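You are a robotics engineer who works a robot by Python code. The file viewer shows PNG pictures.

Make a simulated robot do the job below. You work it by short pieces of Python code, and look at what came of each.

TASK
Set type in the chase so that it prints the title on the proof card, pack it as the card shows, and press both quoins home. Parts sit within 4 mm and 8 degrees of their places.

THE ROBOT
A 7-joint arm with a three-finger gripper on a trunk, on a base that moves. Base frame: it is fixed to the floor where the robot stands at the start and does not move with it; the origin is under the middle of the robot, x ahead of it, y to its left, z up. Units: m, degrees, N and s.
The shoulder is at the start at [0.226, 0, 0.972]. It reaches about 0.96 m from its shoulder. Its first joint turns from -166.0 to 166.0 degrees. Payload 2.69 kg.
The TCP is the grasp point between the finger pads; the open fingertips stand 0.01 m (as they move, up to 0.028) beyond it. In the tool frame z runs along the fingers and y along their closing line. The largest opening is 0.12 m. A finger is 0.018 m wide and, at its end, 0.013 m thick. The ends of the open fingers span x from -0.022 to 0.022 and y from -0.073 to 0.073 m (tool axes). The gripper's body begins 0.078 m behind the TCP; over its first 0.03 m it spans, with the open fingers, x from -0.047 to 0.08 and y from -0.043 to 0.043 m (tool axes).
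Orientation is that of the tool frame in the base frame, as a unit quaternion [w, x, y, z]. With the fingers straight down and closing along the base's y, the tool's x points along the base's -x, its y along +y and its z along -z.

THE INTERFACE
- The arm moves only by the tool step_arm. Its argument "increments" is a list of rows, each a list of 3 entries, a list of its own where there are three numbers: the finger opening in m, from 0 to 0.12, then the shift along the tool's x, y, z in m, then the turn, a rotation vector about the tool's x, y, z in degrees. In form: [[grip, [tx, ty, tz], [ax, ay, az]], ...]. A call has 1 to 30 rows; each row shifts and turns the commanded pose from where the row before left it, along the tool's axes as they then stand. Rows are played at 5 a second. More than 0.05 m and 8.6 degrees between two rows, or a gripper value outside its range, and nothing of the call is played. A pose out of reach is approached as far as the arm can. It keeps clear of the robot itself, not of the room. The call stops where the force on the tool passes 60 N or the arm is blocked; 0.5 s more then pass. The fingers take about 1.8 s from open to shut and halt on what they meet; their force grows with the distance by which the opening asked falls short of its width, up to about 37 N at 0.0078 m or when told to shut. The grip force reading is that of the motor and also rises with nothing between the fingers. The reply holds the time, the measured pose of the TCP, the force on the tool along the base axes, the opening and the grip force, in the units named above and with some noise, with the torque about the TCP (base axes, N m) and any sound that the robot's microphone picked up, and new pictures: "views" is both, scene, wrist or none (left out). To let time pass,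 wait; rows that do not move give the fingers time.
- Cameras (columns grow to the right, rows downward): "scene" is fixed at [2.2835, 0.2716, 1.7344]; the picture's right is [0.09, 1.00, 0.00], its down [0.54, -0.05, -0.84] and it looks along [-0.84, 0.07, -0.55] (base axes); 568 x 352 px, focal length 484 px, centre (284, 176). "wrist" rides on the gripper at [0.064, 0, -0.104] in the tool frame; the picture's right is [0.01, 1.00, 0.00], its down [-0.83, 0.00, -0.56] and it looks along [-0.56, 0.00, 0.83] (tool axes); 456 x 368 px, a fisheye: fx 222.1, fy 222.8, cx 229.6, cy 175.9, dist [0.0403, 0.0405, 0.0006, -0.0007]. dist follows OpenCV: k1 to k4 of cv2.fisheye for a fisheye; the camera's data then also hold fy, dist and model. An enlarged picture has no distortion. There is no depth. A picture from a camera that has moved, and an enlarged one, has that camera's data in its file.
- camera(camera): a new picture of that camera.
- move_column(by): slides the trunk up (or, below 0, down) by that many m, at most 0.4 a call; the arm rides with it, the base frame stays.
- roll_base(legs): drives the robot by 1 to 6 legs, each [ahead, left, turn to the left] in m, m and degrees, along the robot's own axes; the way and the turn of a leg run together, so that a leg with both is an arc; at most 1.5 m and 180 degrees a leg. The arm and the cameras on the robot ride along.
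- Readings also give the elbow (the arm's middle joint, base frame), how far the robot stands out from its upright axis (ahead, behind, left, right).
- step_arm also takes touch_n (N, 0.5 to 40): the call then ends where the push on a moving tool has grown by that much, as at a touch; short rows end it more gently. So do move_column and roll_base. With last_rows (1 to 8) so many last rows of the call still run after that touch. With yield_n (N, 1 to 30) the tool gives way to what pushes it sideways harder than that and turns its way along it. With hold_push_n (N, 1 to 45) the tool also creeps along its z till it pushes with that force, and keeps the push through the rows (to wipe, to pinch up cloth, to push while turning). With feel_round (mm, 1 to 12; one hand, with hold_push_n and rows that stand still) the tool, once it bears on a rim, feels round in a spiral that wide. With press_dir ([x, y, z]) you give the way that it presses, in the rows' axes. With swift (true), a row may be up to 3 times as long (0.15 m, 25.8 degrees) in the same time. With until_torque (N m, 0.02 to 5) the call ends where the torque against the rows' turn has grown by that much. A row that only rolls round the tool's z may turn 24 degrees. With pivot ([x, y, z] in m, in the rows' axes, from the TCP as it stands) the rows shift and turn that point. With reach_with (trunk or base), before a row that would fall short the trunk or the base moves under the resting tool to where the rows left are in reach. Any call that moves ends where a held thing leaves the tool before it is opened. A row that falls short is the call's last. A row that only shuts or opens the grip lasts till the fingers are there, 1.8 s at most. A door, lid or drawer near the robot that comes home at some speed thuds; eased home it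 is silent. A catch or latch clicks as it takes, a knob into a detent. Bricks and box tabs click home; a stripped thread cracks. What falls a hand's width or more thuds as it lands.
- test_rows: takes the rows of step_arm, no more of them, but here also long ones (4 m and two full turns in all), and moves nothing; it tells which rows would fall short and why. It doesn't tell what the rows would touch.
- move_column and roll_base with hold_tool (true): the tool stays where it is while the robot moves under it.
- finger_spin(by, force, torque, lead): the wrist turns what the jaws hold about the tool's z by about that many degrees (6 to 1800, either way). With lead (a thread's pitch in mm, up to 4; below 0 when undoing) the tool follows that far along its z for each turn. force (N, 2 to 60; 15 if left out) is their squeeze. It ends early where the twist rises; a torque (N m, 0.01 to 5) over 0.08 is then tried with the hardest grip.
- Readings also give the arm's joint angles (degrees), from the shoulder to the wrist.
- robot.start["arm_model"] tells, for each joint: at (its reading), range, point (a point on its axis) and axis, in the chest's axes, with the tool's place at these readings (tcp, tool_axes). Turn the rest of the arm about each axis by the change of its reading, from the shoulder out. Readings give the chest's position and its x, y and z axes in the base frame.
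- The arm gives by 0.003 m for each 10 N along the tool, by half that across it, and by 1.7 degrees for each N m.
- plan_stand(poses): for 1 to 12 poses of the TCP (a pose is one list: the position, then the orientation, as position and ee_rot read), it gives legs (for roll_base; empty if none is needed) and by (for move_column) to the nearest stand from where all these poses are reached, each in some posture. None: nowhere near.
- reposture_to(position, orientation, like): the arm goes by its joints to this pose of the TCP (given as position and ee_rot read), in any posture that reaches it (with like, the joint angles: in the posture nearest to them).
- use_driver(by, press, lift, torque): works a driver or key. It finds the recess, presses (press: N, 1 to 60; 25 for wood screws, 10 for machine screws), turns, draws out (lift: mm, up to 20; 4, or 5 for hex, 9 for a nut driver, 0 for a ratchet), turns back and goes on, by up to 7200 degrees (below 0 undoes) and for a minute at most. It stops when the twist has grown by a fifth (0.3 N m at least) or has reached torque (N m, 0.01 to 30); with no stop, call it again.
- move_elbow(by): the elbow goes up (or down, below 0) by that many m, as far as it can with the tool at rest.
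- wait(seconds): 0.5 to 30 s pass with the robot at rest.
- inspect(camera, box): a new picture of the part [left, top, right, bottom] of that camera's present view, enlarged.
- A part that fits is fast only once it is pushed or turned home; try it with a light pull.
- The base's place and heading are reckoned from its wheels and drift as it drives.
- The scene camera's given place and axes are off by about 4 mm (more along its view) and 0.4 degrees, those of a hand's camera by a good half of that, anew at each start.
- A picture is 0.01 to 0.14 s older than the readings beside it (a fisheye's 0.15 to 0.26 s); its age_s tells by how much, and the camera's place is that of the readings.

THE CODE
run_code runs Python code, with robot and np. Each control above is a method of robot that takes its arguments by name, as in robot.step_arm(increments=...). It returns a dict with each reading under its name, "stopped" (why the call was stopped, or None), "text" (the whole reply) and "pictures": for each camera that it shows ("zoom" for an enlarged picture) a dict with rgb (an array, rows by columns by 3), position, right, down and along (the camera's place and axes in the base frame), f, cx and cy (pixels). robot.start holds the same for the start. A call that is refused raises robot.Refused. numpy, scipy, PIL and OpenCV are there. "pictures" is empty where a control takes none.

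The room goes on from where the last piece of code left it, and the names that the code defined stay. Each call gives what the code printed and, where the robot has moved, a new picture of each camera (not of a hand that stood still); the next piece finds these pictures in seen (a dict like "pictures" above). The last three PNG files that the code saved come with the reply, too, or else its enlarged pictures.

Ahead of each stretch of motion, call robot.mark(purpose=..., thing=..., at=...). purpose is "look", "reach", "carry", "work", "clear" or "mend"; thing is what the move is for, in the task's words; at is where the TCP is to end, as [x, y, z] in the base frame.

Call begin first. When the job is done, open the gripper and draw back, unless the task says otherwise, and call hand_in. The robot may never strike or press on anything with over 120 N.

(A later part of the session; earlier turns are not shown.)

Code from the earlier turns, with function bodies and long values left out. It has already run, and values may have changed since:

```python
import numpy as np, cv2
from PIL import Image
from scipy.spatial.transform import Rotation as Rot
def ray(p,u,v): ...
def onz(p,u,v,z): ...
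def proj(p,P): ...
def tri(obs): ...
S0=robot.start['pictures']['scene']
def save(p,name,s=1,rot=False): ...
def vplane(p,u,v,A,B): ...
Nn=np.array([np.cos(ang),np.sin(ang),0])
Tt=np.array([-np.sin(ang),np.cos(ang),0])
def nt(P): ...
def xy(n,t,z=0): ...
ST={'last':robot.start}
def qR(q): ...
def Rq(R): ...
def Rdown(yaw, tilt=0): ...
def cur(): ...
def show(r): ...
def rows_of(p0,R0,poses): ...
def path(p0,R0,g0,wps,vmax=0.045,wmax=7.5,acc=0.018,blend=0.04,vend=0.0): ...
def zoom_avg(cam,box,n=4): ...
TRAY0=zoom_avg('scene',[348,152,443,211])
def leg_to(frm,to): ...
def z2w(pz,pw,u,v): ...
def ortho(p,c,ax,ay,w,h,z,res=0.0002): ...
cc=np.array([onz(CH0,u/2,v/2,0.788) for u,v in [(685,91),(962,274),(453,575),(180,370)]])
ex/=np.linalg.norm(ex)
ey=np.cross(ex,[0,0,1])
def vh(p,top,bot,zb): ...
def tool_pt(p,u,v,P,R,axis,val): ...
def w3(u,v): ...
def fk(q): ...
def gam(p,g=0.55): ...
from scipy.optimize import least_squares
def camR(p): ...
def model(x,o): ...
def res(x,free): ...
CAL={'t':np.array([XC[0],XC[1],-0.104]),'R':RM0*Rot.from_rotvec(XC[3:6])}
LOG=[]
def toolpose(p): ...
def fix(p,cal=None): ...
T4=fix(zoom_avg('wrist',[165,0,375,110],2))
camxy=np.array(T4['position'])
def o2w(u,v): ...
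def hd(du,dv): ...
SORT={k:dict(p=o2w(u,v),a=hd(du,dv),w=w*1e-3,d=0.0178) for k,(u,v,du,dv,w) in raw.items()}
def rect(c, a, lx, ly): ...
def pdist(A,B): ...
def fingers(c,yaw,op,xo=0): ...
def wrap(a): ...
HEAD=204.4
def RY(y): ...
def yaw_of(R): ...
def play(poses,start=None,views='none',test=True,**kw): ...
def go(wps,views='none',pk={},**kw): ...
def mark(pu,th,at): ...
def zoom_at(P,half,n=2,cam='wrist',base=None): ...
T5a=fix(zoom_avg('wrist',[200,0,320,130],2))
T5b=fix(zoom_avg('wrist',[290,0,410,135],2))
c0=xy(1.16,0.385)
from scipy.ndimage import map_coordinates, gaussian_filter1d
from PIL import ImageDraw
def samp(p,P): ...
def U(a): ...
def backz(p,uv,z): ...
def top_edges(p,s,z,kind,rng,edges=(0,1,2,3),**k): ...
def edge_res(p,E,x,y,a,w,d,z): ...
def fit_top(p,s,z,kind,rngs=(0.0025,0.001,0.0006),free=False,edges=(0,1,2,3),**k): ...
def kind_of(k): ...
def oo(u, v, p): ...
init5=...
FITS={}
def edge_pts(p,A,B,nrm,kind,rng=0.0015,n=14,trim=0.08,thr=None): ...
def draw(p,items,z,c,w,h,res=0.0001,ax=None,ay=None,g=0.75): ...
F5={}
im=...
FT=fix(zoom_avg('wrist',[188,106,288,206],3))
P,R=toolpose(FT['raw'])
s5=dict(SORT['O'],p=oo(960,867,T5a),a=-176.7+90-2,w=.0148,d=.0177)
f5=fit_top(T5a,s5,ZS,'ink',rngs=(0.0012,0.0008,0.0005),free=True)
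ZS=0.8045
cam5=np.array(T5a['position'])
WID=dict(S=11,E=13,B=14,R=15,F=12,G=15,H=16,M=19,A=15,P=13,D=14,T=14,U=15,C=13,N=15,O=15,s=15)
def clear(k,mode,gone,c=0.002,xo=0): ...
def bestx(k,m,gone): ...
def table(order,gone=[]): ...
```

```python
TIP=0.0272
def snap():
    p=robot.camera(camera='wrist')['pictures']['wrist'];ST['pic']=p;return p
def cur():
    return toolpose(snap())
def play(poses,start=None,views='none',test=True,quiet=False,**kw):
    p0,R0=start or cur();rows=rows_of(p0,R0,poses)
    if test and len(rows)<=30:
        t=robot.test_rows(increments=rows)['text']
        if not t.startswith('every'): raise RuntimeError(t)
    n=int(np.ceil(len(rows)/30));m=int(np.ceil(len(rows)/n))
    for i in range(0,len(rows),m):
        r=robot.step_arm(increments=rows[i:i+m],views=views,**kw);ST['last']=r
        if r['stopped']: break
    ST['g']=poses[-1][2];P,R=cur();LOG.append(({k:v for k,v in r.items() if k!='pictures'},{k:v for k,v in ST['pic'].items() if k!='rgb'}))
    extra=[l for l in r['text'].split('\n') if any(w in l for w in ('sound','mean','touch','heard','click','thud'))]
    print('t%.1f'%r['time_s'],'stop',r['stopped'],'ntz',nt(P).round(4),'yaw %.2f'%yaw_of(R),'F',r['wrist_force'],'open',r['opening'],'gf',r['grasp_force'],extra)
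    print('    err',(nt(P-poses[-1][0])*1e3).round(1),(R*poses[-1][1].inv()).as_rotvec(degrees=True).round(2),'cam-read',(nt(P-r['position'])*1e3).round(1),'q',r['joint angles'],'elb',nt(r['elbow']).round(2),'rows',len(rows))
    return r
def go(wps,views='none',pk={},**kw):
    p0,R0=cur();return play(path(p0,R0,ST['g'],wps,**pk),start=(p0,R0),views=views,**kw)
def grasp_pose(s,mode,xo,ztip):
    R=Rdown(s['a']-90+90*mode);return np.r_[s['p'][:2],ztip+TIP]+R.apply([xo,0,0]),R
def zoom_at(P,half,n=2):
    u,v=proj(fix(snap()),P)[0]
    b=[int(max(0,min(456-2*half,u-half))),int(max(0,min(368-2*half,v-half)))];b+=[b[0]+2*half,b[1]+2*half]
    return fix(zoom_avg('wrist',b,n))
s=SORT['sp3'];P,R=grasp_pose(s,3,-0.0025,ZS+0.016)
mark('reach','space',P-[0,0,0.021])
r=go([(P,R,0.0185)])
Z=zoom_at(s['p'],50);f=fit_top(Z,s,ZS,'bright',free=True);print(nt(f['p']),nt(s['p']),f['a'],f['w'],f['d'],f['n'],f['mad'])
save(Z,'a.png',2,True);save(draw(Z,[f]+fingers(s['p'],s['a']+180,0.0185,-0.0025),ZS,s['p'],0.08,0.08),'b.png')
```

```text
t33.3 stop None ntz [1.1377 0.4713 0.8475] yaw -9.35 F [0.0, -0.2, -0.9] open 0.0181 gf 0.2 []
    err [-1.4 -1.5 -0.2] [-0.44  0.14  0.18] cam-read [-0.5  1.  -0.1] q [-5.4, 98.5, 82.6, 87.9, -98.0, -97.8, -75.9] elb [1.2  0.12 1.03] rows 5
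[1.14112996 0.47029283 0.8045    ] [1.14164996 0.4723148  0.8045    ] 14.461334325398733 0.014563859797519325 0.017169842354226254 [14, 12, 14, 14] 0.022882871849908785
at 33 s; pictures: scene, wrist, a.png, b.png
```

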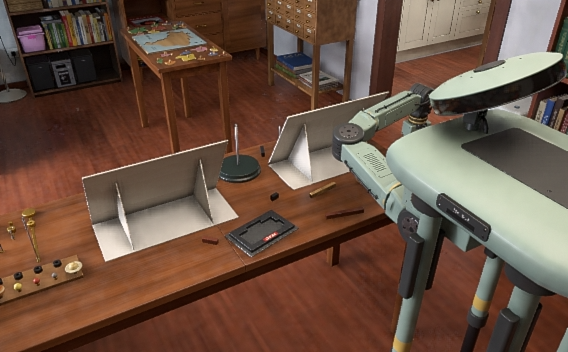

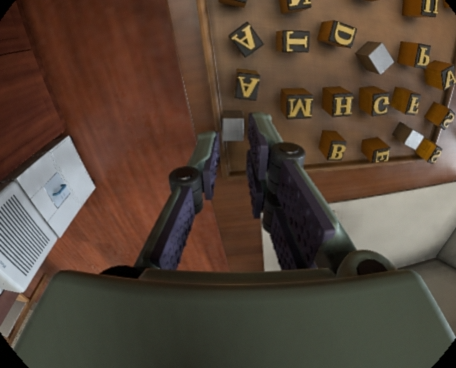

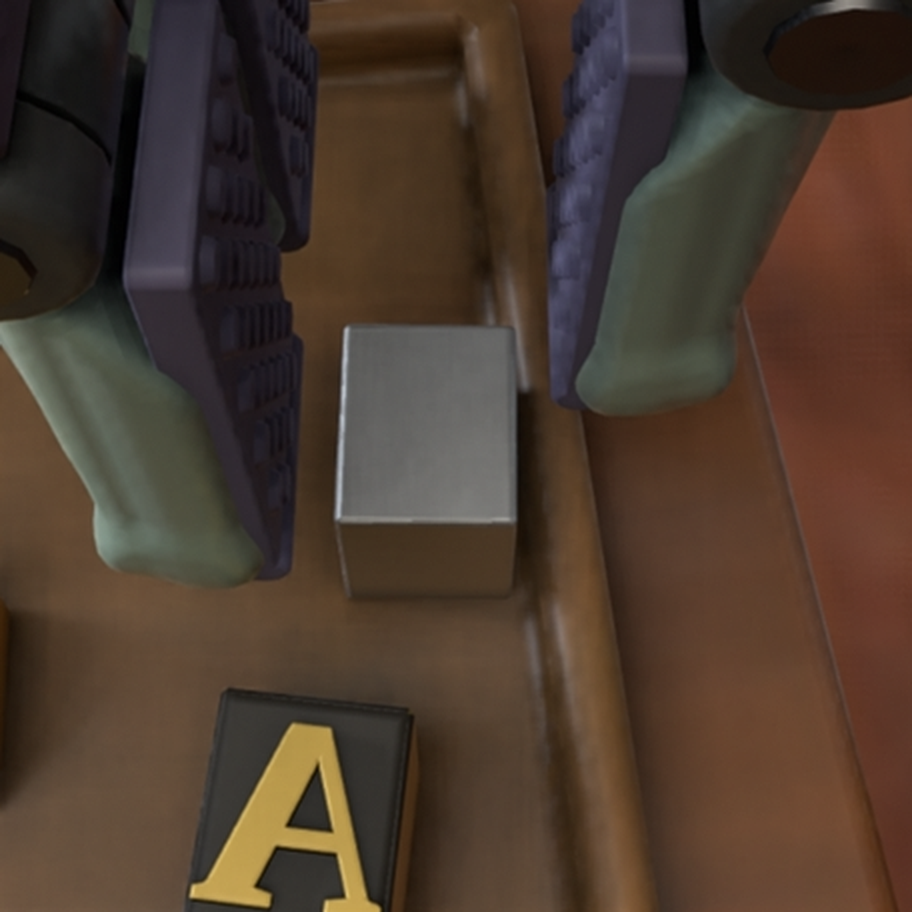

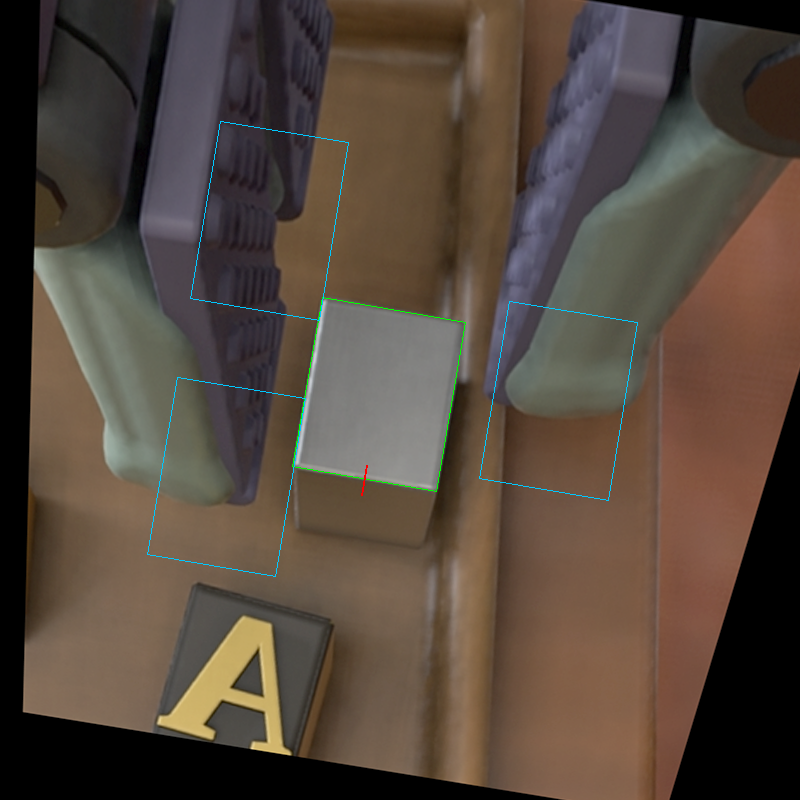

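```python
T6a=fix(zoom_avg('wrist',[215,10,365,170],2));T6b=fix(zoom_avg('wrist',[310,10,456,180],2))
F6={}
for k,s in SORT.items():
    for p in (T6a,T6b):
        uv=proj(p,s['p'])[0]
        if (uv>25).all() and (uv<431).all():
            f=fit_top(p,dict(s,p=s['p']-0.0015*Tt,d=.0178),ZS,kind_of(k),rngs=(0.002,0.001,0.0005),free=True)
            if min(f['n'])>3 or sum(f['n'])>40:
                F6[k]=(p,f);print(k.ljust(4),(nt(f['p']-s['p'])*1e3).round(1)[:2],'da %.1f w%.2f d%.2f'%(f['a']-s['a'],f['w']*1e3,f['d']*1e3),f['n'],round(f['mad'],2));break
def perturb(p,dt,dr):
    q=dict(p);Rr=Rot.from_rotvec(dr);q['position']=np.array(p['position'])+dt
    for a in('right','down','along'): q[a]=Rr.apply(p[a])
    return q
ks=[k for k in F6 if k in F5 and not k.startswith('sp')]
def bres(x,z,mode):
    out=[]
    for i,k in enumerate(ks):
        y=x[6+5*i:11+5*i]
        out.append(edge_res(F5[k][0],F5[k][1]['E'],*y,z));out.append(edge_res(perturb(F6[k][0],x[:3],x[3:6]),F6[k][1]['E'],*y,z))
    return np.concatenate(out)*1e3
x0=np.r_[np.zeros(6),np.concatenate([[*SORT[k]['p'][:2],SORT[k]['a'],SORT[k]['w'],.018] for k in ks])]
for z in (0.802,0.8045,0.807):
    o=least_squares(bres,x0,args=(z,0),loss='soft_l1',f_scale=0.1,x_scale=np.r_[[1e-3]*6,[1e-3,1e-3,1,1e-3,1e-3]*len(ks)])
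    print(z,'dt',(nt(o.x[:3])*1e3).round(2),'dr',np.degrees(o.x[3:6]).round(2),'rms',np.sqrt(np.mean(o.fun**2)).round(3),'d',np.mean(o.x[10::5]).round(5))
for r,p in LOG:
    P,R=toolpose(p);print((nt(P-r['position'])*1e3).round(1),(R*qR(r['ee_rot']).inv()).as_rotvec(degrees=True).round(2),(R.inv().apply(P-r['position'])*1e3).round(1))
```

```text
sp1  [ 0.2 -0.5] da -0.4 w14.25 d17.66 [14, 14, 14, 14] 0.04
B    [-0.2 -1.4] da 0.2 w13.83 d17.83 [14, 7, 14, 14] 0.0
sp3  [-0.5 -2.1] da 0.0 w14.62 d17.21 [14, 11, 14, 14] 0.04
G    [-0.6 -1.1] da 0.2 w15.00 d18.11 [14, 0, 14, 14] 0.14
H    [-0.6 -1.3] da 0.1 w15.90 d17.82 [14, 2, 14, 14] 0.02
M    [-0.7 -1.5] da 0.1 w18.83 d17.79 [14, 12, 14, 14] 0.04
A2   [-1.1 -1.9] da -0.0 w14.78 d17.78 [14, 13, 14, 14] 0.01
A1   [-0.5 -0.9] da -0.2 w15.16 d17.98 [13, 14, 4, 7] 0.07
P    [-0.8 -0.8] da 0.1 w12.91 d17.88 [10, 6, 14, 14] 0.05
sp2  [-0.8 -0.6] da 0.2 w14.06 d17.47 [14, 14, 14, 14] 0.05
D    [-1.1 -1.1] da 0.3 w13.87 d17.80 [14, 14, 14, 12] 0.0
T    [-1.2 -1.3] da 0.1 w13.88 d17.77 [14, 12, 14, 14] 0.01
A3   [-1.5 -1.6] da 0.3 w14.90 d17.74 [14, 13, 14, 3] 0.01
U    [-1.  -0.7] da 0.2 w14.92 d17.98 [14, 5, 14, 14] 0.01
C    [-1.3 -0.8] da 0.3 w12.91 d17.89 [14, 7, 14, 14] 0.05
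N    [-1.6 -1.2] da 0.2 w14.89 d17.83 [14, 12, 14, 14] 0.05
0.802 dt [1.71 0.93 1.01] dr [ 0.28  0.23 -0.26] rms 0.069 d 0.01821
0.8045 dt [1.74 0.86 1.89] dr [ 0.28  0.23 -0.26] rms 0.069 d 0.01802
0.807 dt [1.77 0.79 2.76] dr [ 0.28  0.23 -0.26] rms 0.068 d 0.01782
[0.2 0.9 0.1] [ 0.14  0.01 -0.07] [-0.5 -0.8  0.2]
[0.2 0.9 0.1] [ 0.13  0.   -0.07] [-0.4 -0.8  0.2]
[0.2 0.9 0.1] [ 0.14  0.01 -0.07] [-0.5 -0.8  0.2]
[0.2 0.9 0.1] [ 0.14  0.01 -0.07] [-0.5 -0.8  0.2]
[0.7 1.8 0.1] [0.05 0.13 0.06] [ 0.2 -1.9 -0.1]
[-0.5  1.  -0.1] [-0.1   0.18 -0.01] [-0.6 -0.9  0.1]
at 33 s; pictures: 095_zoom.png, 096_zoom.png, 097_zoom.png
```

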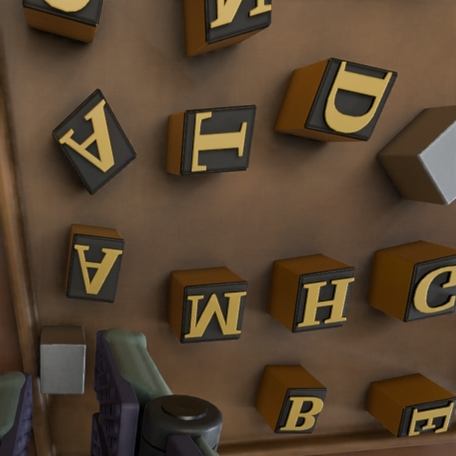

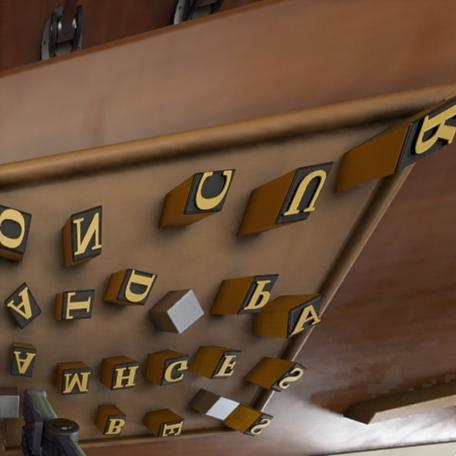

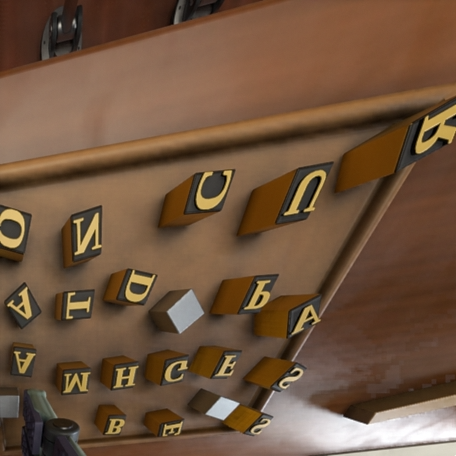

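```python
zs=0.803
f=fit_top(Z,SORT['sp3'],zs,'bright',free=True);print(nt(f['p']),f['a'],f['w'],f['d'])
P,R=grasp_pose(f,3,-0.0022,zs-0.005)
p0,R0=cur();R=Rot.from_euler('z',wrap(yaw_of(R)-yaw_of(R0)),degrees=True)*R0
mark('reach','space',P)
r=go([(P+[0,0,0.010],R,0.0185),(P,R,0.0185)],pk=dict(vmax=0.005,blend=0.003),touch_n=5)
Z=zoom_at(f['p'],45);f2=fit_top(Z,f,zs,'bright',free=True,edges=(0,1,2,3));print(nt(f2['p']),f2['a'],f2['w'],f2['d'],f2['n'],f2['mad'])
Pc,Rc=cur();print('in tool',Rc.inv().apply(f2['p']-Pc).round(4))
save(Z,'a.png',2,True)
```

```text
[1.14051477 0.47035803 0.803     ] 14.451158181651728 0.014712326495291963 0.017345345559978635
t34.7 stop None ntz [1.1379 0.4707 0.8257] yaw -9.95 F [0.6, 1.6, 0.6] open 0.0181 gf 0.0 []
    err [-0.4  0.   0.5] [ 0.13 -0.03 -0.  ] cam-read [-0.6  0.5 -0.5] q [-5.8, 97.5, 84.5, 89.0, -97.2, -95.8, -75.7] elb [1.2  0.12 1.02] rows 5
[1.14039464 0.47083541 0.803     ] 14.033282744036223 0.014579750587472252 0.017332750645367108 [14, 13, 14, 14] 0.04998357570490039
in tool [ 0.0025 -0.0006  0.0227]
at 35 s; pictures: scene, wrist, a.png
```

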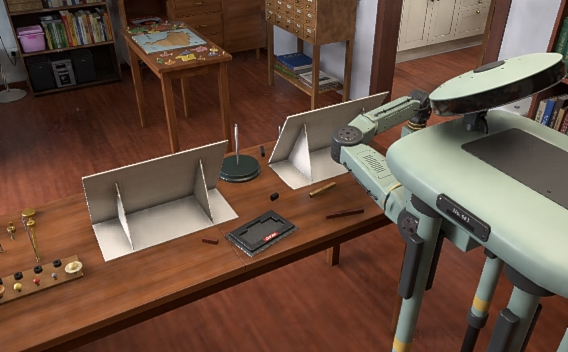

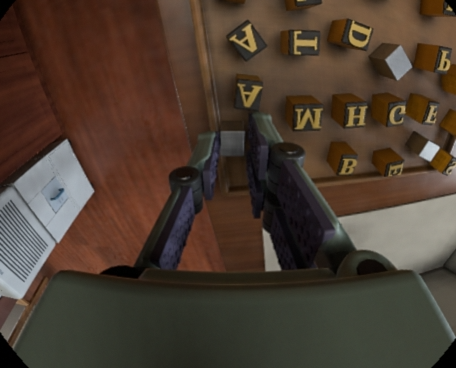

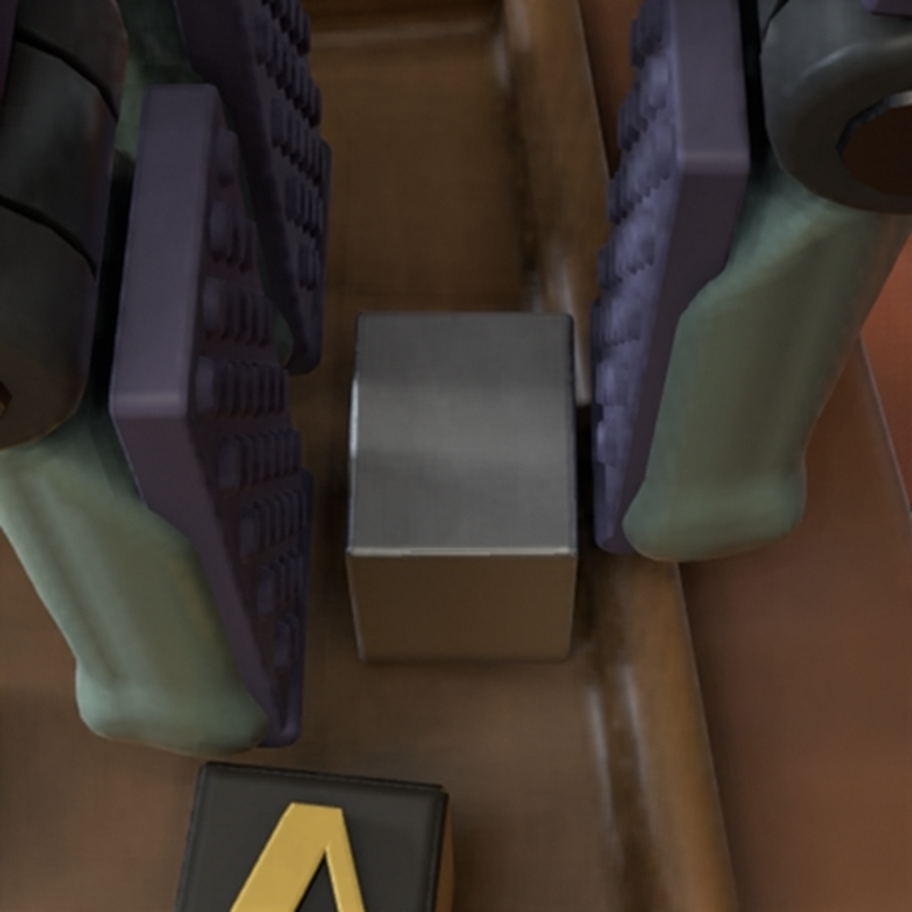

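```python
def grip(g,n=1,**kw):
    r=robot.step_arm(increments=[[float(g),[0,0,0],[0,0,0]]]*n,views='none',**kw);ST['last']=r;ST['g']=g
    print('t%.1f'%r['time_s'],'stop',r['stopped'],'F',r['wrist_force'],'T',r['ft_torque'],'open',r['opening'],'gf',r['grasp_force'],[l for l in r['text'].split('\n') if 'sound' in l]);return r
r=grip(0.011)
Z=zoom_at(f['p'],45);f3=fit_top(Z,f2,zs,'bright',free=True);print(nt(f3['p']),f3['a'],f3['w'],f3['d'],f3['n'],f3['mad'])
Pc,Rc=cur();print('in tool',Rc.inv().apply(f3['p']-Pc).round(4))
save(Z,'a.png',2,True);ZG1=Z
# scene -> odometry frame, from the tray's spaces
ps=np.array([onz(TRAY0,u/2.6,v/2.6,0.803) for u,v in [(363,344),(723,431),(968,214)]]);po=np.array([SORT[k]['p'] for k in('sp1','sp2','sp3')])
print(nt(ps.T).T,nt(po.T).T,(nt(po.T)-nt(ps.T)).T)
print(np.degrees(np.arctan2(*(ps[2]-ps[0])[1::-1])),np.degrees(np.arctan2(*(po[2]-po[0])[1::-1])),np.linalg.norm(ps[2]-ps[0]),np.linalg.norm(po[2]-po[0]))
```

```text
t35.3 stop None F [0.9, 0.6, 0.6] T [-0.03, -0.01, 0.0] open 0.0152 gf 15.3 []
[1.13948069 0.47004899 0.803     ] 15.215175372983305 0.014557935542996846 0.017640517685812172 [14, 14, 14, 14] 0.04821800745073712
in tool [0.0017 0.0002 0.0227]
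[[1.08437978 0.28199569 0.803     ]
 [1.15289756 0.33017516 0.803     ]
 [1.10909304 0.44129895 0.803     ]] [[1.11368343 0.31361683 0.8045    ]
 [1.18305651 0.35999621 0.8045    ]
 [1.14164996 0.4723148  0.8045    ]] [[0.02930364 0.03162114 0.0015    ]
 [0.03015894 0.02982105 0.0015    ]
 [0.03255692 0.03101585 0.0015    ]]
105.58180385120978 104.4056725315363 0.16120878681360823 0.16114333469006062
at 35 s; pictures: scene, wrist, a.png
```

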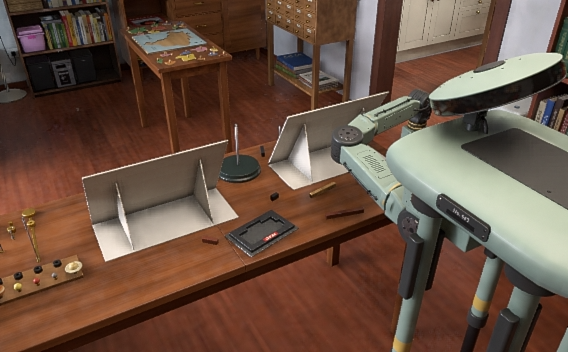

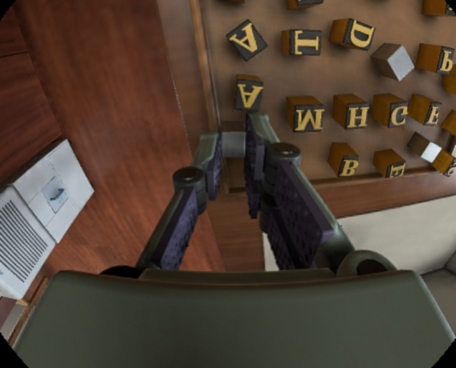

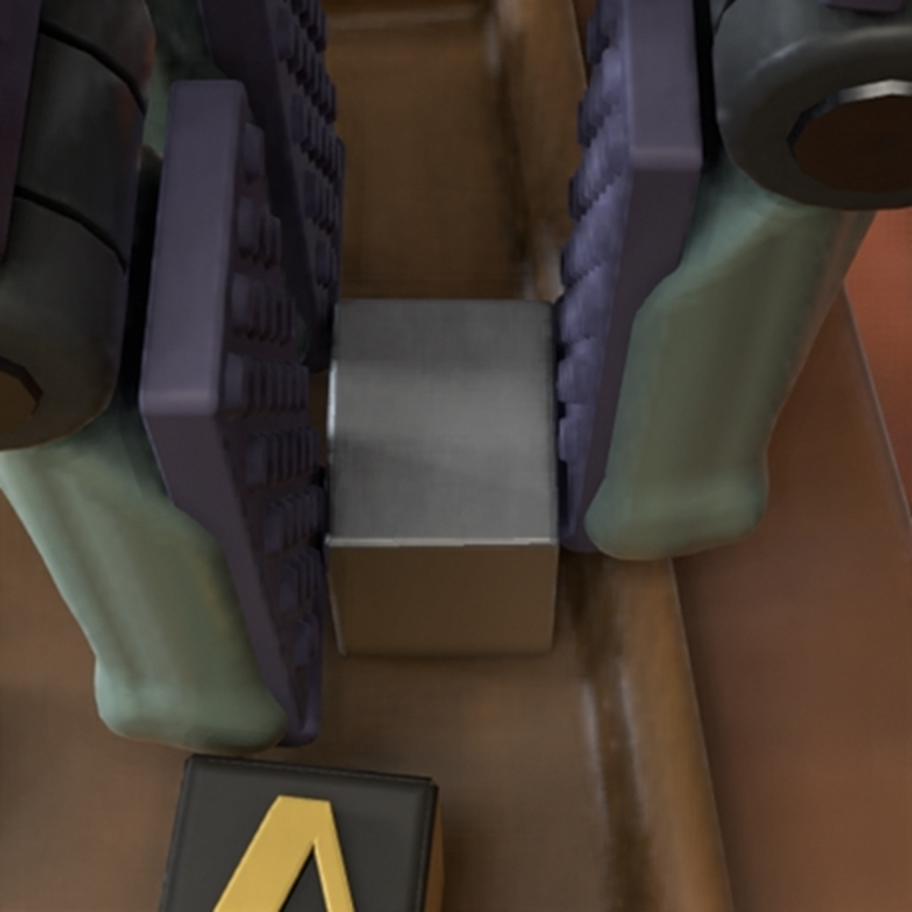

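```python
Rso=Rot.from_euler('z',-1.15,degrees=True)
def s2o(P): P=np.array(P,float);d=Rso.apply(P-ps.mean(0))+po.mean(0);d[2]=P[2];return d
def och(u,v):
    P=cc.mean(0)+(u-550)*0.0002*ex+(v-375)*0.0002*ey;o=np.array(S0['position']);return s2o(o+(P-o)*(o[2]-0.794)/(o[2]-0.788))
CH=dict(o=och(903,193),a=37.96-1.15,z=0.794)
def chp(s,y,z=None,C=None):
    C=C or CH;P=C['o']+s*U(C['a']+90)-y*U(C['a']);P[2]=C['z'] if z is None else z;return P
def toch(P,C=None):
    C=C or CH;d=np.array(P)-C['o'];return np.array([d@U(C['a']+90),-d@U(C['a']),P[2]-C['z']])
print(nt(CH['o']))
HELD=dict(off=Rc.inv().apply(f3['p']-Pc),w=0.015,mode=3)
def place_pose(s,y,ztop,mode,off):
    R=Rdown(CH['a']-90+90*mode);return chp(s,y,ztop)-R.apply(off),R
P,R=place_pose(0.0095,0.011,CH['z']+0.035,3,HELD['off'])
p0,R0=cur()
mark('carry','space',P-[0,0,0.024])
r=go([(p0+[0,0,0.05],R0,0.011),(P+[0,0,0.028],R,0.011),(P,R,0.011)],pk=dict(blend=0.03))
save(ST['pic'],'a.png',2.5,True)
C1a=fix(zoom_avg('wrist',[180,90,300,210],2));C1b=fix(zoom_avg('wrist',[40,70,220,230],2))
save(C1a,'b.png',2,True);save(C1b,'c.png',2,True)
```

```text
[ 1.22641889 -0.22152874  0.794     ]
t39.8 stop None ntz [ 1.2109 -0.2146  0.8513] yaw 12.15 F [0.2, -0.7, -0.4] open 0.0152 gf 14.9 []
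    err [-1.   0.2 -0.4] [-0.16 -0.14 -0.26] cam-read [-0.5  0.7  0.4] q [-98.4, 98.6, 79.0, 106.3, -101.4, -98.1, -23.3] elb [ 1.57 -0.25  1.03] rows 20
at 40 s; pictures: scene, wrist, a.png, b.png, c.png
```

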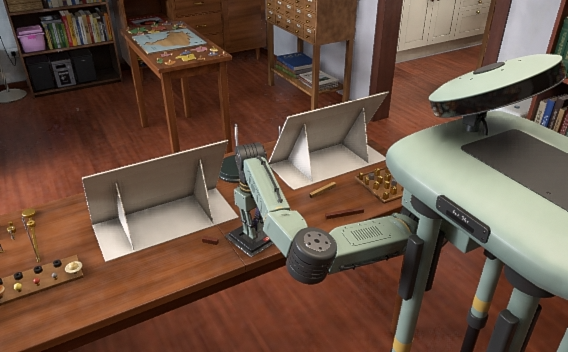

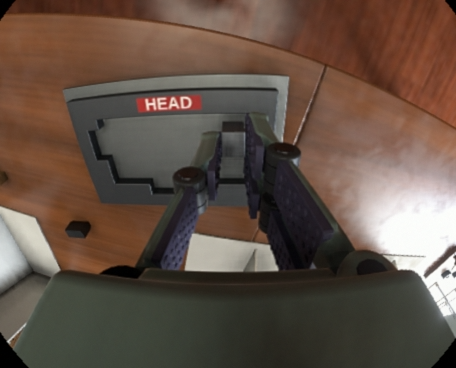

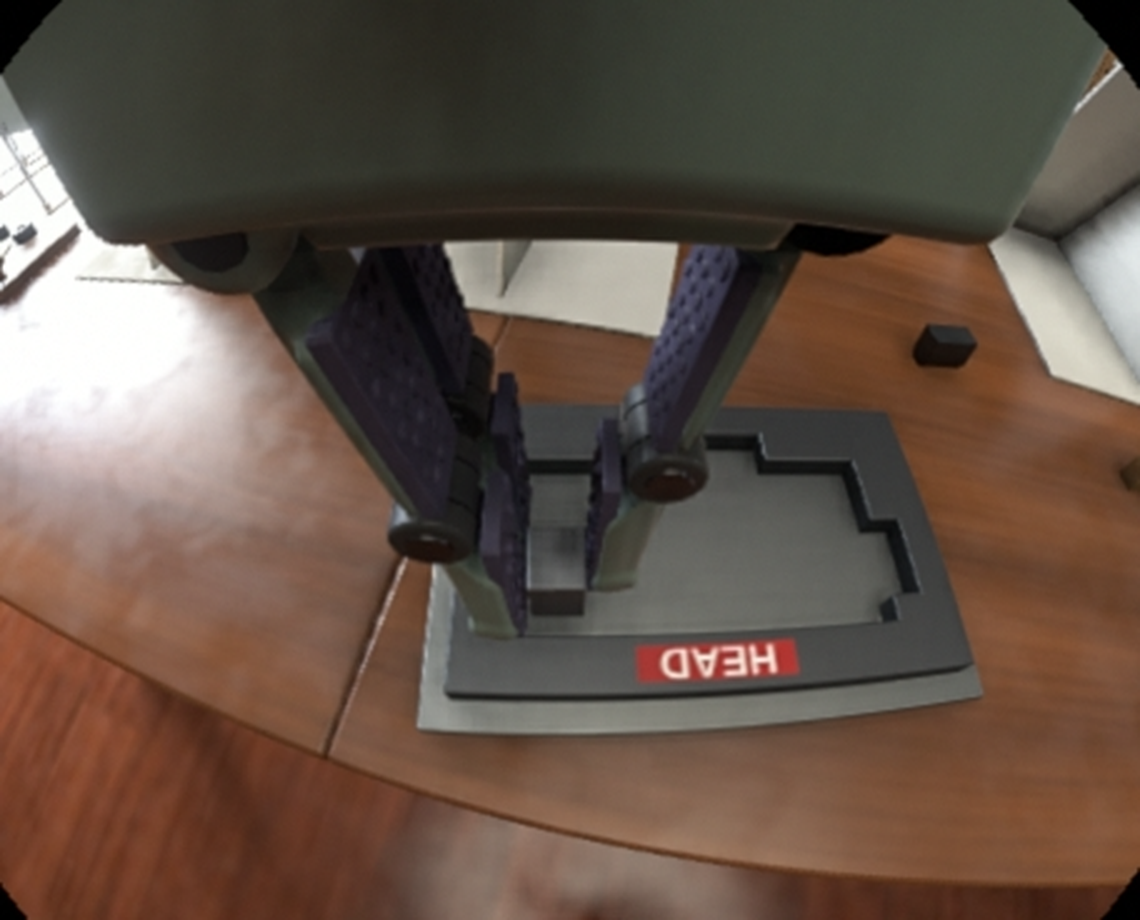

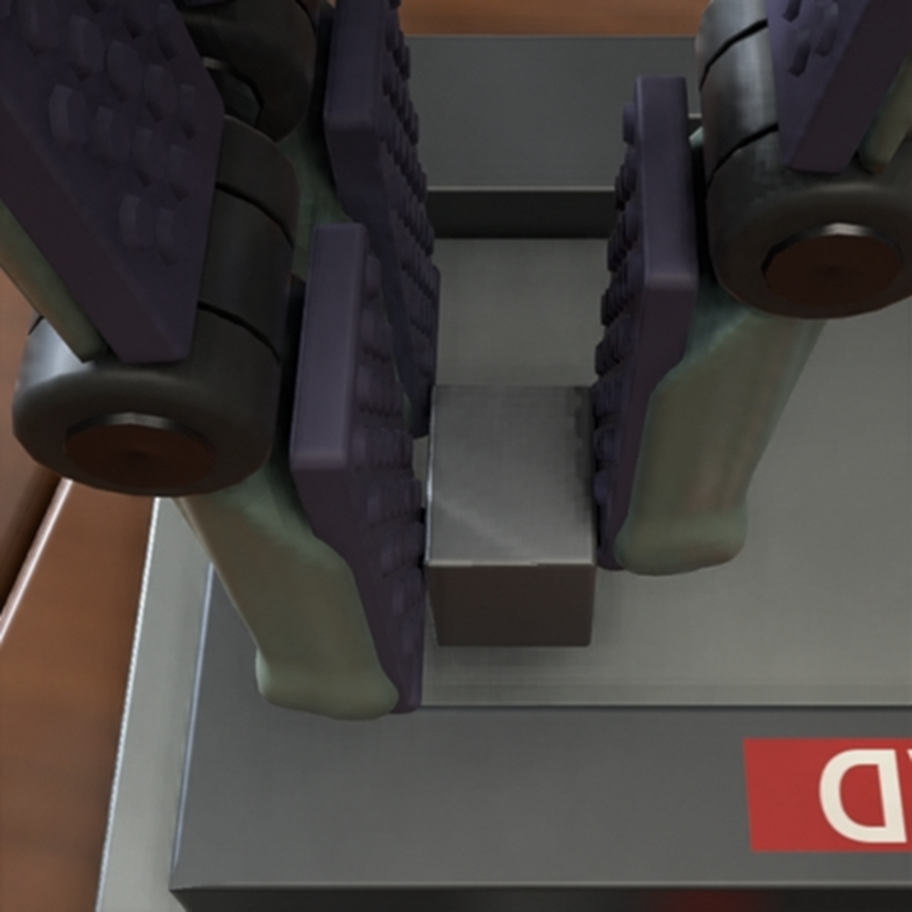

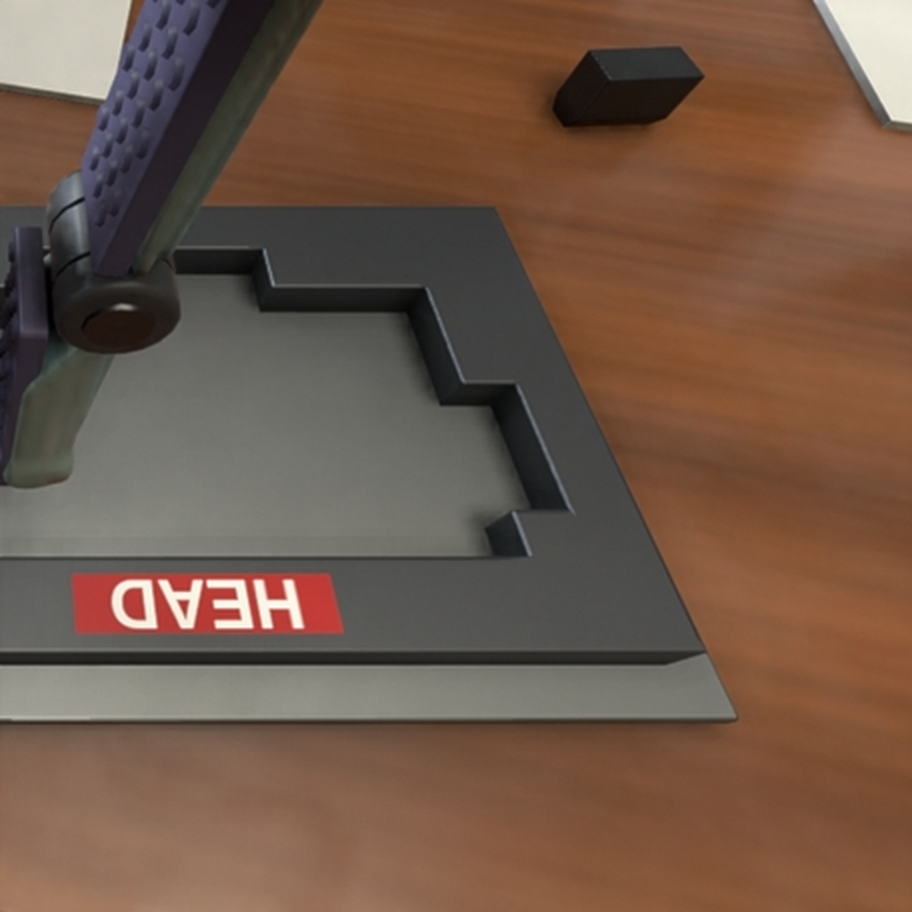

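```python
def chort(p,z=0,c=(0.07,0.036),w=0.19,h=0.13,res=0.00015,items=[],C=None,g=0.7):
    C=C or CH
    return draw(p,items,C['z']+z,chp(*c,C=C),w,h,res,ax=-U(C['a']+90),ay=-U(C['a']),g=g)
def poly(pts,C=None,z=None): return np.array([chp(s*1e-3,y*1e-3,z,C=C)[:2] for s,y in pts])
INNER=[(0,0),(130.4,0),(130.4,9.5),(141.9,9.5),(141.9,38.2),(130.4,38.2),(130.4,64.8),(93.6,64.8),(93.6,76.5),(36.6,76.5),(36.6,64.8),(0,64.8)]
OUTER=[(-16.1,-17.9),(155.8,-17.9),(155.8,90.4),(-16.1,90.4)];LABEL=[(40.5,-14.1),(90.6,-14.1),(90.6,-3),(40.5,-3)]
it=[poly(INNER),poly(OUTER),poly(LABEL)]
save(chort(C1b,items=it),'a.png');save(chort(C1a,items=it),'b.png')
zs2=robot.inspect(camera='scene',box=[205,195,300,265])['pictures']['zoom'];save(zs2,'c.png',2)
```

```text
at 40 s; pictures: a.png, b.png, c.png
```

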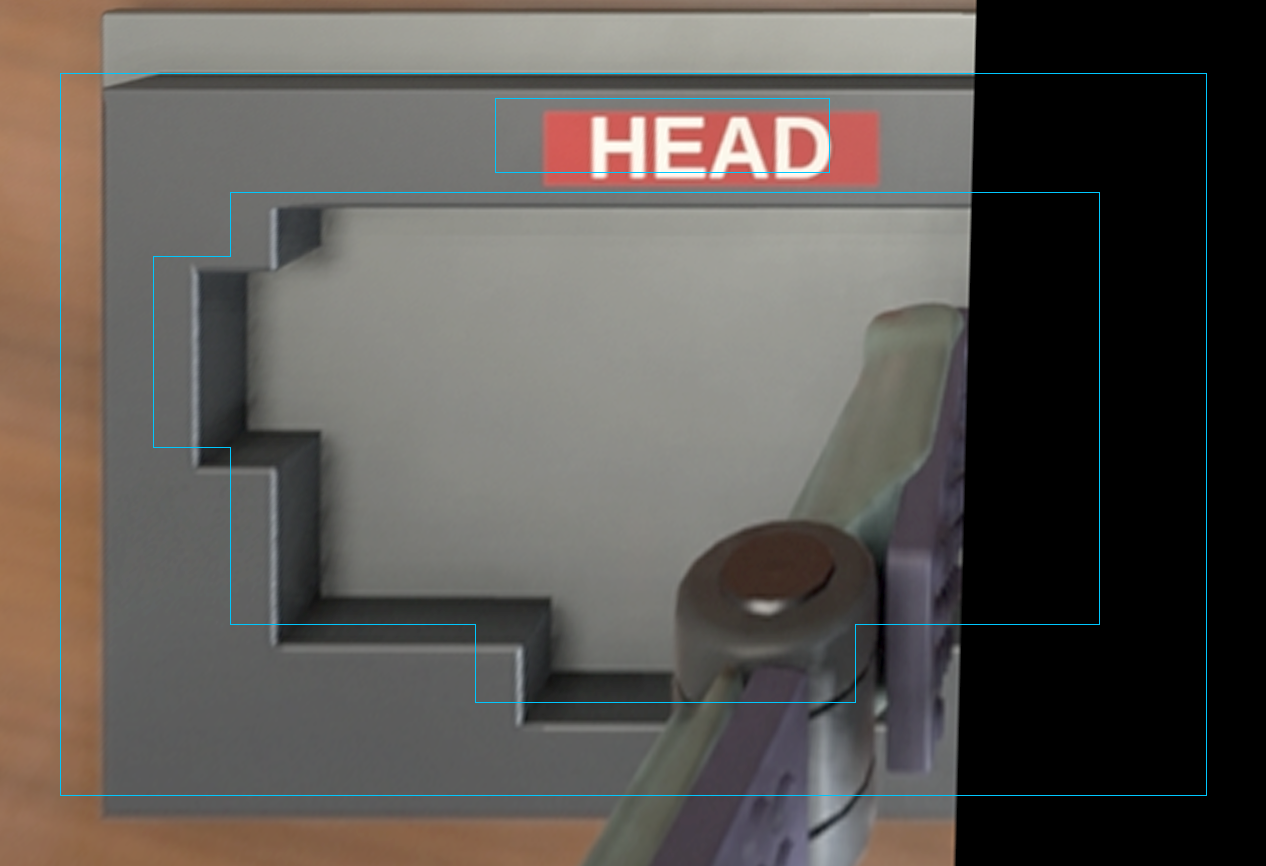

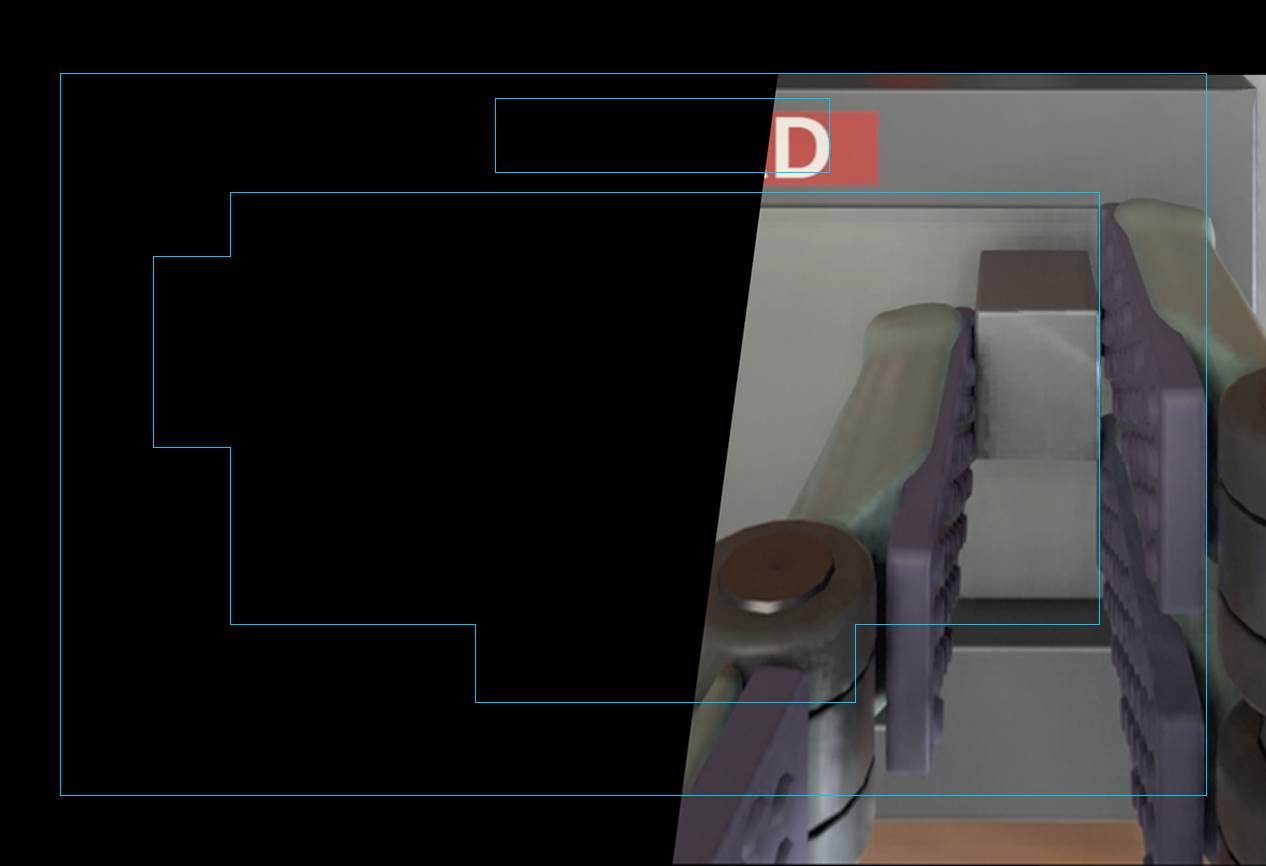

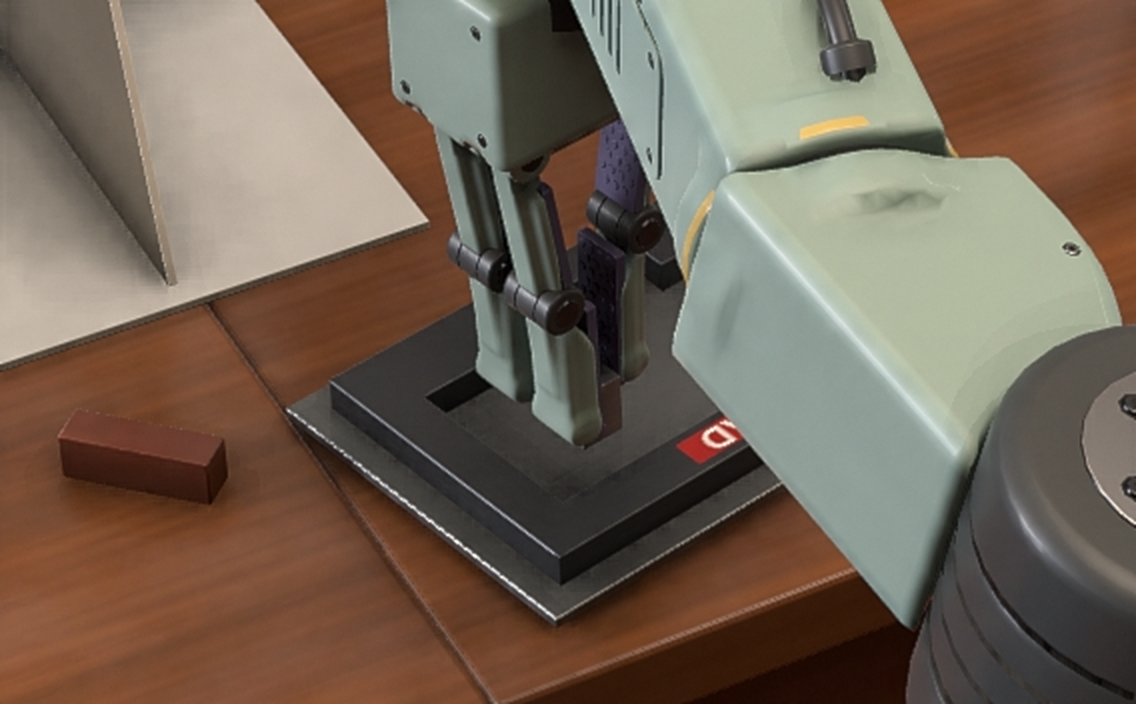

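```python
CH['o']=chp(-0.0075,0.0022);CH['z']=0.7952;CH['o'][2]=CH['z']
INNER=[(0,0),(130.2,0),(130.2,9.3),(141.7,9.3),(141.7,38.7),(130.2,38.7),(130.2,65.2),(93.6,65.2),(93.6,76.7),(36.6,76.7),(36.6,65.2),(0,65.2)]
OUTER=[(-16,-17.8),(155.8,-17.8),(155.8,90.8),(-16,90.8)];LABEL=[(40.2,-14.2),(90,-14.2),(90,-3.2),(40.2,-3.2)]
def segs(pts,kind): return [(np.array(pts[i]),np.array(pts[(i+1)%len(pts)]),kind) for i in range(len(pts))]
def finger_mask(p,uv,op,heldbox=True):
    # True where the pixel's ray meets a finger (boxes in the tool frame)
    P,R=toolpose(p['raw']);q=fix(p['raw'])
    D=np.array(q['along'])+((uv[:,:1]-p['cx'])/p['f'])*np.array(q['right'])+((uv[:,1:]-p['cy'])/p['f'])*np.array(q['down'])
    D=R.inv().apply(D);o=CAL['t'];h=op/2
    B=[([-.024,h-.002,-.02],[.024,h+.016,.029]),([-.011,-h-.016,-.02],[.011,-h+.002,.029]),([-.026,h,-.04],[.026,h+.026,-.015]),([-.013,-h-.026,-.04],[.013,-h,-.015]),([-.024,h-.002,-.085],[.024,.04,-.035]),([-.011,-.04,-.085],[.011,-h+.002,-.035]),([-.05,-.045,-.12],[.05,.045,-.077])]
    if heldbox is True: B.append(([-.013,-h,.018],[.013,h,.044]))
    elif heldbox: B.append(heldbox)
    m=np.zeros(len(uv),bool)
    for lo,hi in B:
        t1=(np.array(lo)-o)/D;t2=(np.array(hi)-o)/D;m|=(np.minimum(t1,t2).max(1)<np.maximum(t1,t2).min(1))&(np.maximum(t1,t2).min(1)>0)
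    return m
def lab_edges(p,A,B,nrm,rng,n):
    q=dict(p);c=p['rgb'].astype(np.float32);red=np.clip(c[...,0]-c[...,1],0,255);q['rgb']=np.stack([red]*3,-1)
    return edge_pts(q,A,B,nrm,'light',rng,n=n,trim=0.06,thr=1.0)
def chase_zooms():
    base=fix(snap());pts=np.array([chp(s*1e-3,y*1e-3) for s,y in OUTER]);uv=proj(base,pts)
    lo=np.maximum(uv.min(0)-6,0);hi=np.minimum(uv.max(0)+6,[456,272]);Zs=[]
    nx=int(np.ceil((hi[0]-lo[0])/130));ny=int(np.ceil((hi[1]-lo[1])/130))
    for i in range(nx):
        for j in range(ny):
            w=(hi-lo)/[nx,ny];a=lo+w*[i,j];b=[int(max(0,a[0]-5)),int(max(0,a[1]-5)),int(min(456,a[0]+w[0]+5)),int(min(368,a[1]+w[1]+5))]
            Zs.append(fix(zoom_avg('wrist',b,1)))
    return Zs
def localize(Zs,op,heldbox=True,inner=True,rngs=(0.0035,0.0012,0.0006),verbose=True):
    x=np.zeros(6);SG=segs(LABEL,'lab')+segs(OUTER,'any')+(segs(INNER,'any') if inner is True else [s for i,s in enumerate(segs(INNER,'any')) if inner and i in inner])
    for it,rg in enumerate(rngs):
        ob=[]
        for p0 in Zs:
            p=perturb(p0,x[:3],x[3:])
            for si,(a,b,kind) in enumerate(SG):
                if it==0 and kind!='lab' and si>=8: continue
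                A,B=chp(*a*1e-3),chp(*b*1e-3);e=(B-A)/np.linalg.norm(B-A);nrm=np.cross(e,[0,0,1])
                if kind=='lab' and nrm@(A-chp(.065,-.009))<0: nrm=-nrm
                n=int(np.clip(np.linalg.norm(b-a)/2.5,5,40))
                uv=lab_edges(p,A,B,nrm,rg,max(n,10)) if kind=='lab' else edge_pts(p,A,B,nrm,'any',rg,n=n,trim=0.05,thr=1.2)
                if len(uv): uv=uv[~finger_mask(p0,uv,op,heldbox)]
                if len(uv): ob.append((p0,uv,A,nrm,si,(2. if it==0 else 1.) if kind=='lab' else 1.))
        def f(x,split=False):
            out=[w*(backz(perturb(p0,x[:3],x[3:]),uv,CH['z'])-A)@nrm*1e3 for p0,uv,A,nrm,si,w in ob]
            if split: return out
            return np.r_[np.concatenate(out),x[:3]*[30,30,300 if it==0 else 100]]
        def ff(x): return np.r_[f(x),np.tile(np.degrees(x[3:5])*(3 if it==0 else 0.4),8)]
        x=least_squares(ff,x,loss='cauchy' if it else 'soft_l1',f_scale=0.2,x_scale=1e-3).x
    rs=f(x,True);allr=np.concatenate(rs);by={}
    for o,rr in zip(ob,rs): by.setdefault(o[4],[]).extend(rr)
    P,R=toolpose(Zs[0]['raw']);Rr=Rot.from_rotvec(x[3:]);cam=np.array(Zs[0]['position'])
    Pn=cam+x[:3]+Rr.apply(P-cam);Rn=Rr*R
    if verbose: print('loc: tcp corr',((toch(Pn)-toch(P))*1e3).round(2),'rot',np.degrees(x[3:]).round(2),'n',len(allr),'mad %.2f'%np.median(np.abs(allr)),{k:(len(v),round(float(np.median(v)),2)) for k,v in by.items()} if verbose>1 else '')
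    return Pn,Rn,x
Zs=chase_zooms();print(len(Zs))
Pn,Rn,xl=localize(Zs,0.015,verbose=2)
def merged(Zs,xl,**k): 
    ims=[chort(perturb(p,xl[:3],xl[3:]),**k) for p in Zs];out=ims[0].copy()
    for im in ims[1:]:
        m=cv2.erode((im.sum(2)>0).astype(np.uint8),np.ones((7,7)))>0;out[m]=im[m]
    return out
save(merged(Zs,xl,items=[poly(INNER),poly(OUTER),poly(LABEL)]),'a.png')
print(toch(Pn),yaw_of(Rn),CH['a']+180-HEAD)
def inhand(s,kind,off,half=42):
    P,R=cur();c=P+R.apply(off);Z=zoom_at(c,half)
    f=fit_top(Z,dict(s,p=c,a=yaw_of(R)+HEAD+90-90*s['mode']),c[2],kind,rngs=(0.0015,0.0008,0.0005),free=True,edges=s.get('edges',(0,1,2,3)))
    o=R.inv().apply(f['p']-P);da=wrap(f['a']-(yaw_of(R)+HEAD+90-90*s['mode']))
    print('in hand',(o*1e3).round(2),'da %.2f w %.2f d %.2f'%(da,f['w']*1e3,f['d']*1e3),f['n'],round(f['mad'],2));return o,da,Z,f
o,da,Z,f=inhand(dict(w=.0146,d=.0176,mode=3),'bright',HELD['off']);save(draw(Z,[f],f['p'][2],f['p'],0.05,0.05,0.00007),'b.png')
```

```text
2
loc: tcp corr [-0.29 -0.24  1.17] rot [-0.44  0.    0.14] n 194 mad 0.10 {0: (25, 0.26), 1: (10, 0.05), 2: (24, -0.2), 4: (44, -0.12), 5: (16, 0.06), 8: (42, -0.01), 9: (5, -0.25), 10: (5, -0.03), 11: (7, -0.1), 3: (10, 0.05), 7: (6, 0.0)}
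[0.01728459 0.01118153 0.05724627] 12.291610240042417 12.409999999999997
in hand [ 1.65  0.12 22.71] da 0.49 w 14.26 d 17.60 [14, 14, 0, 14] 0.03
at 40 s; pictures: a.png, b.png
```

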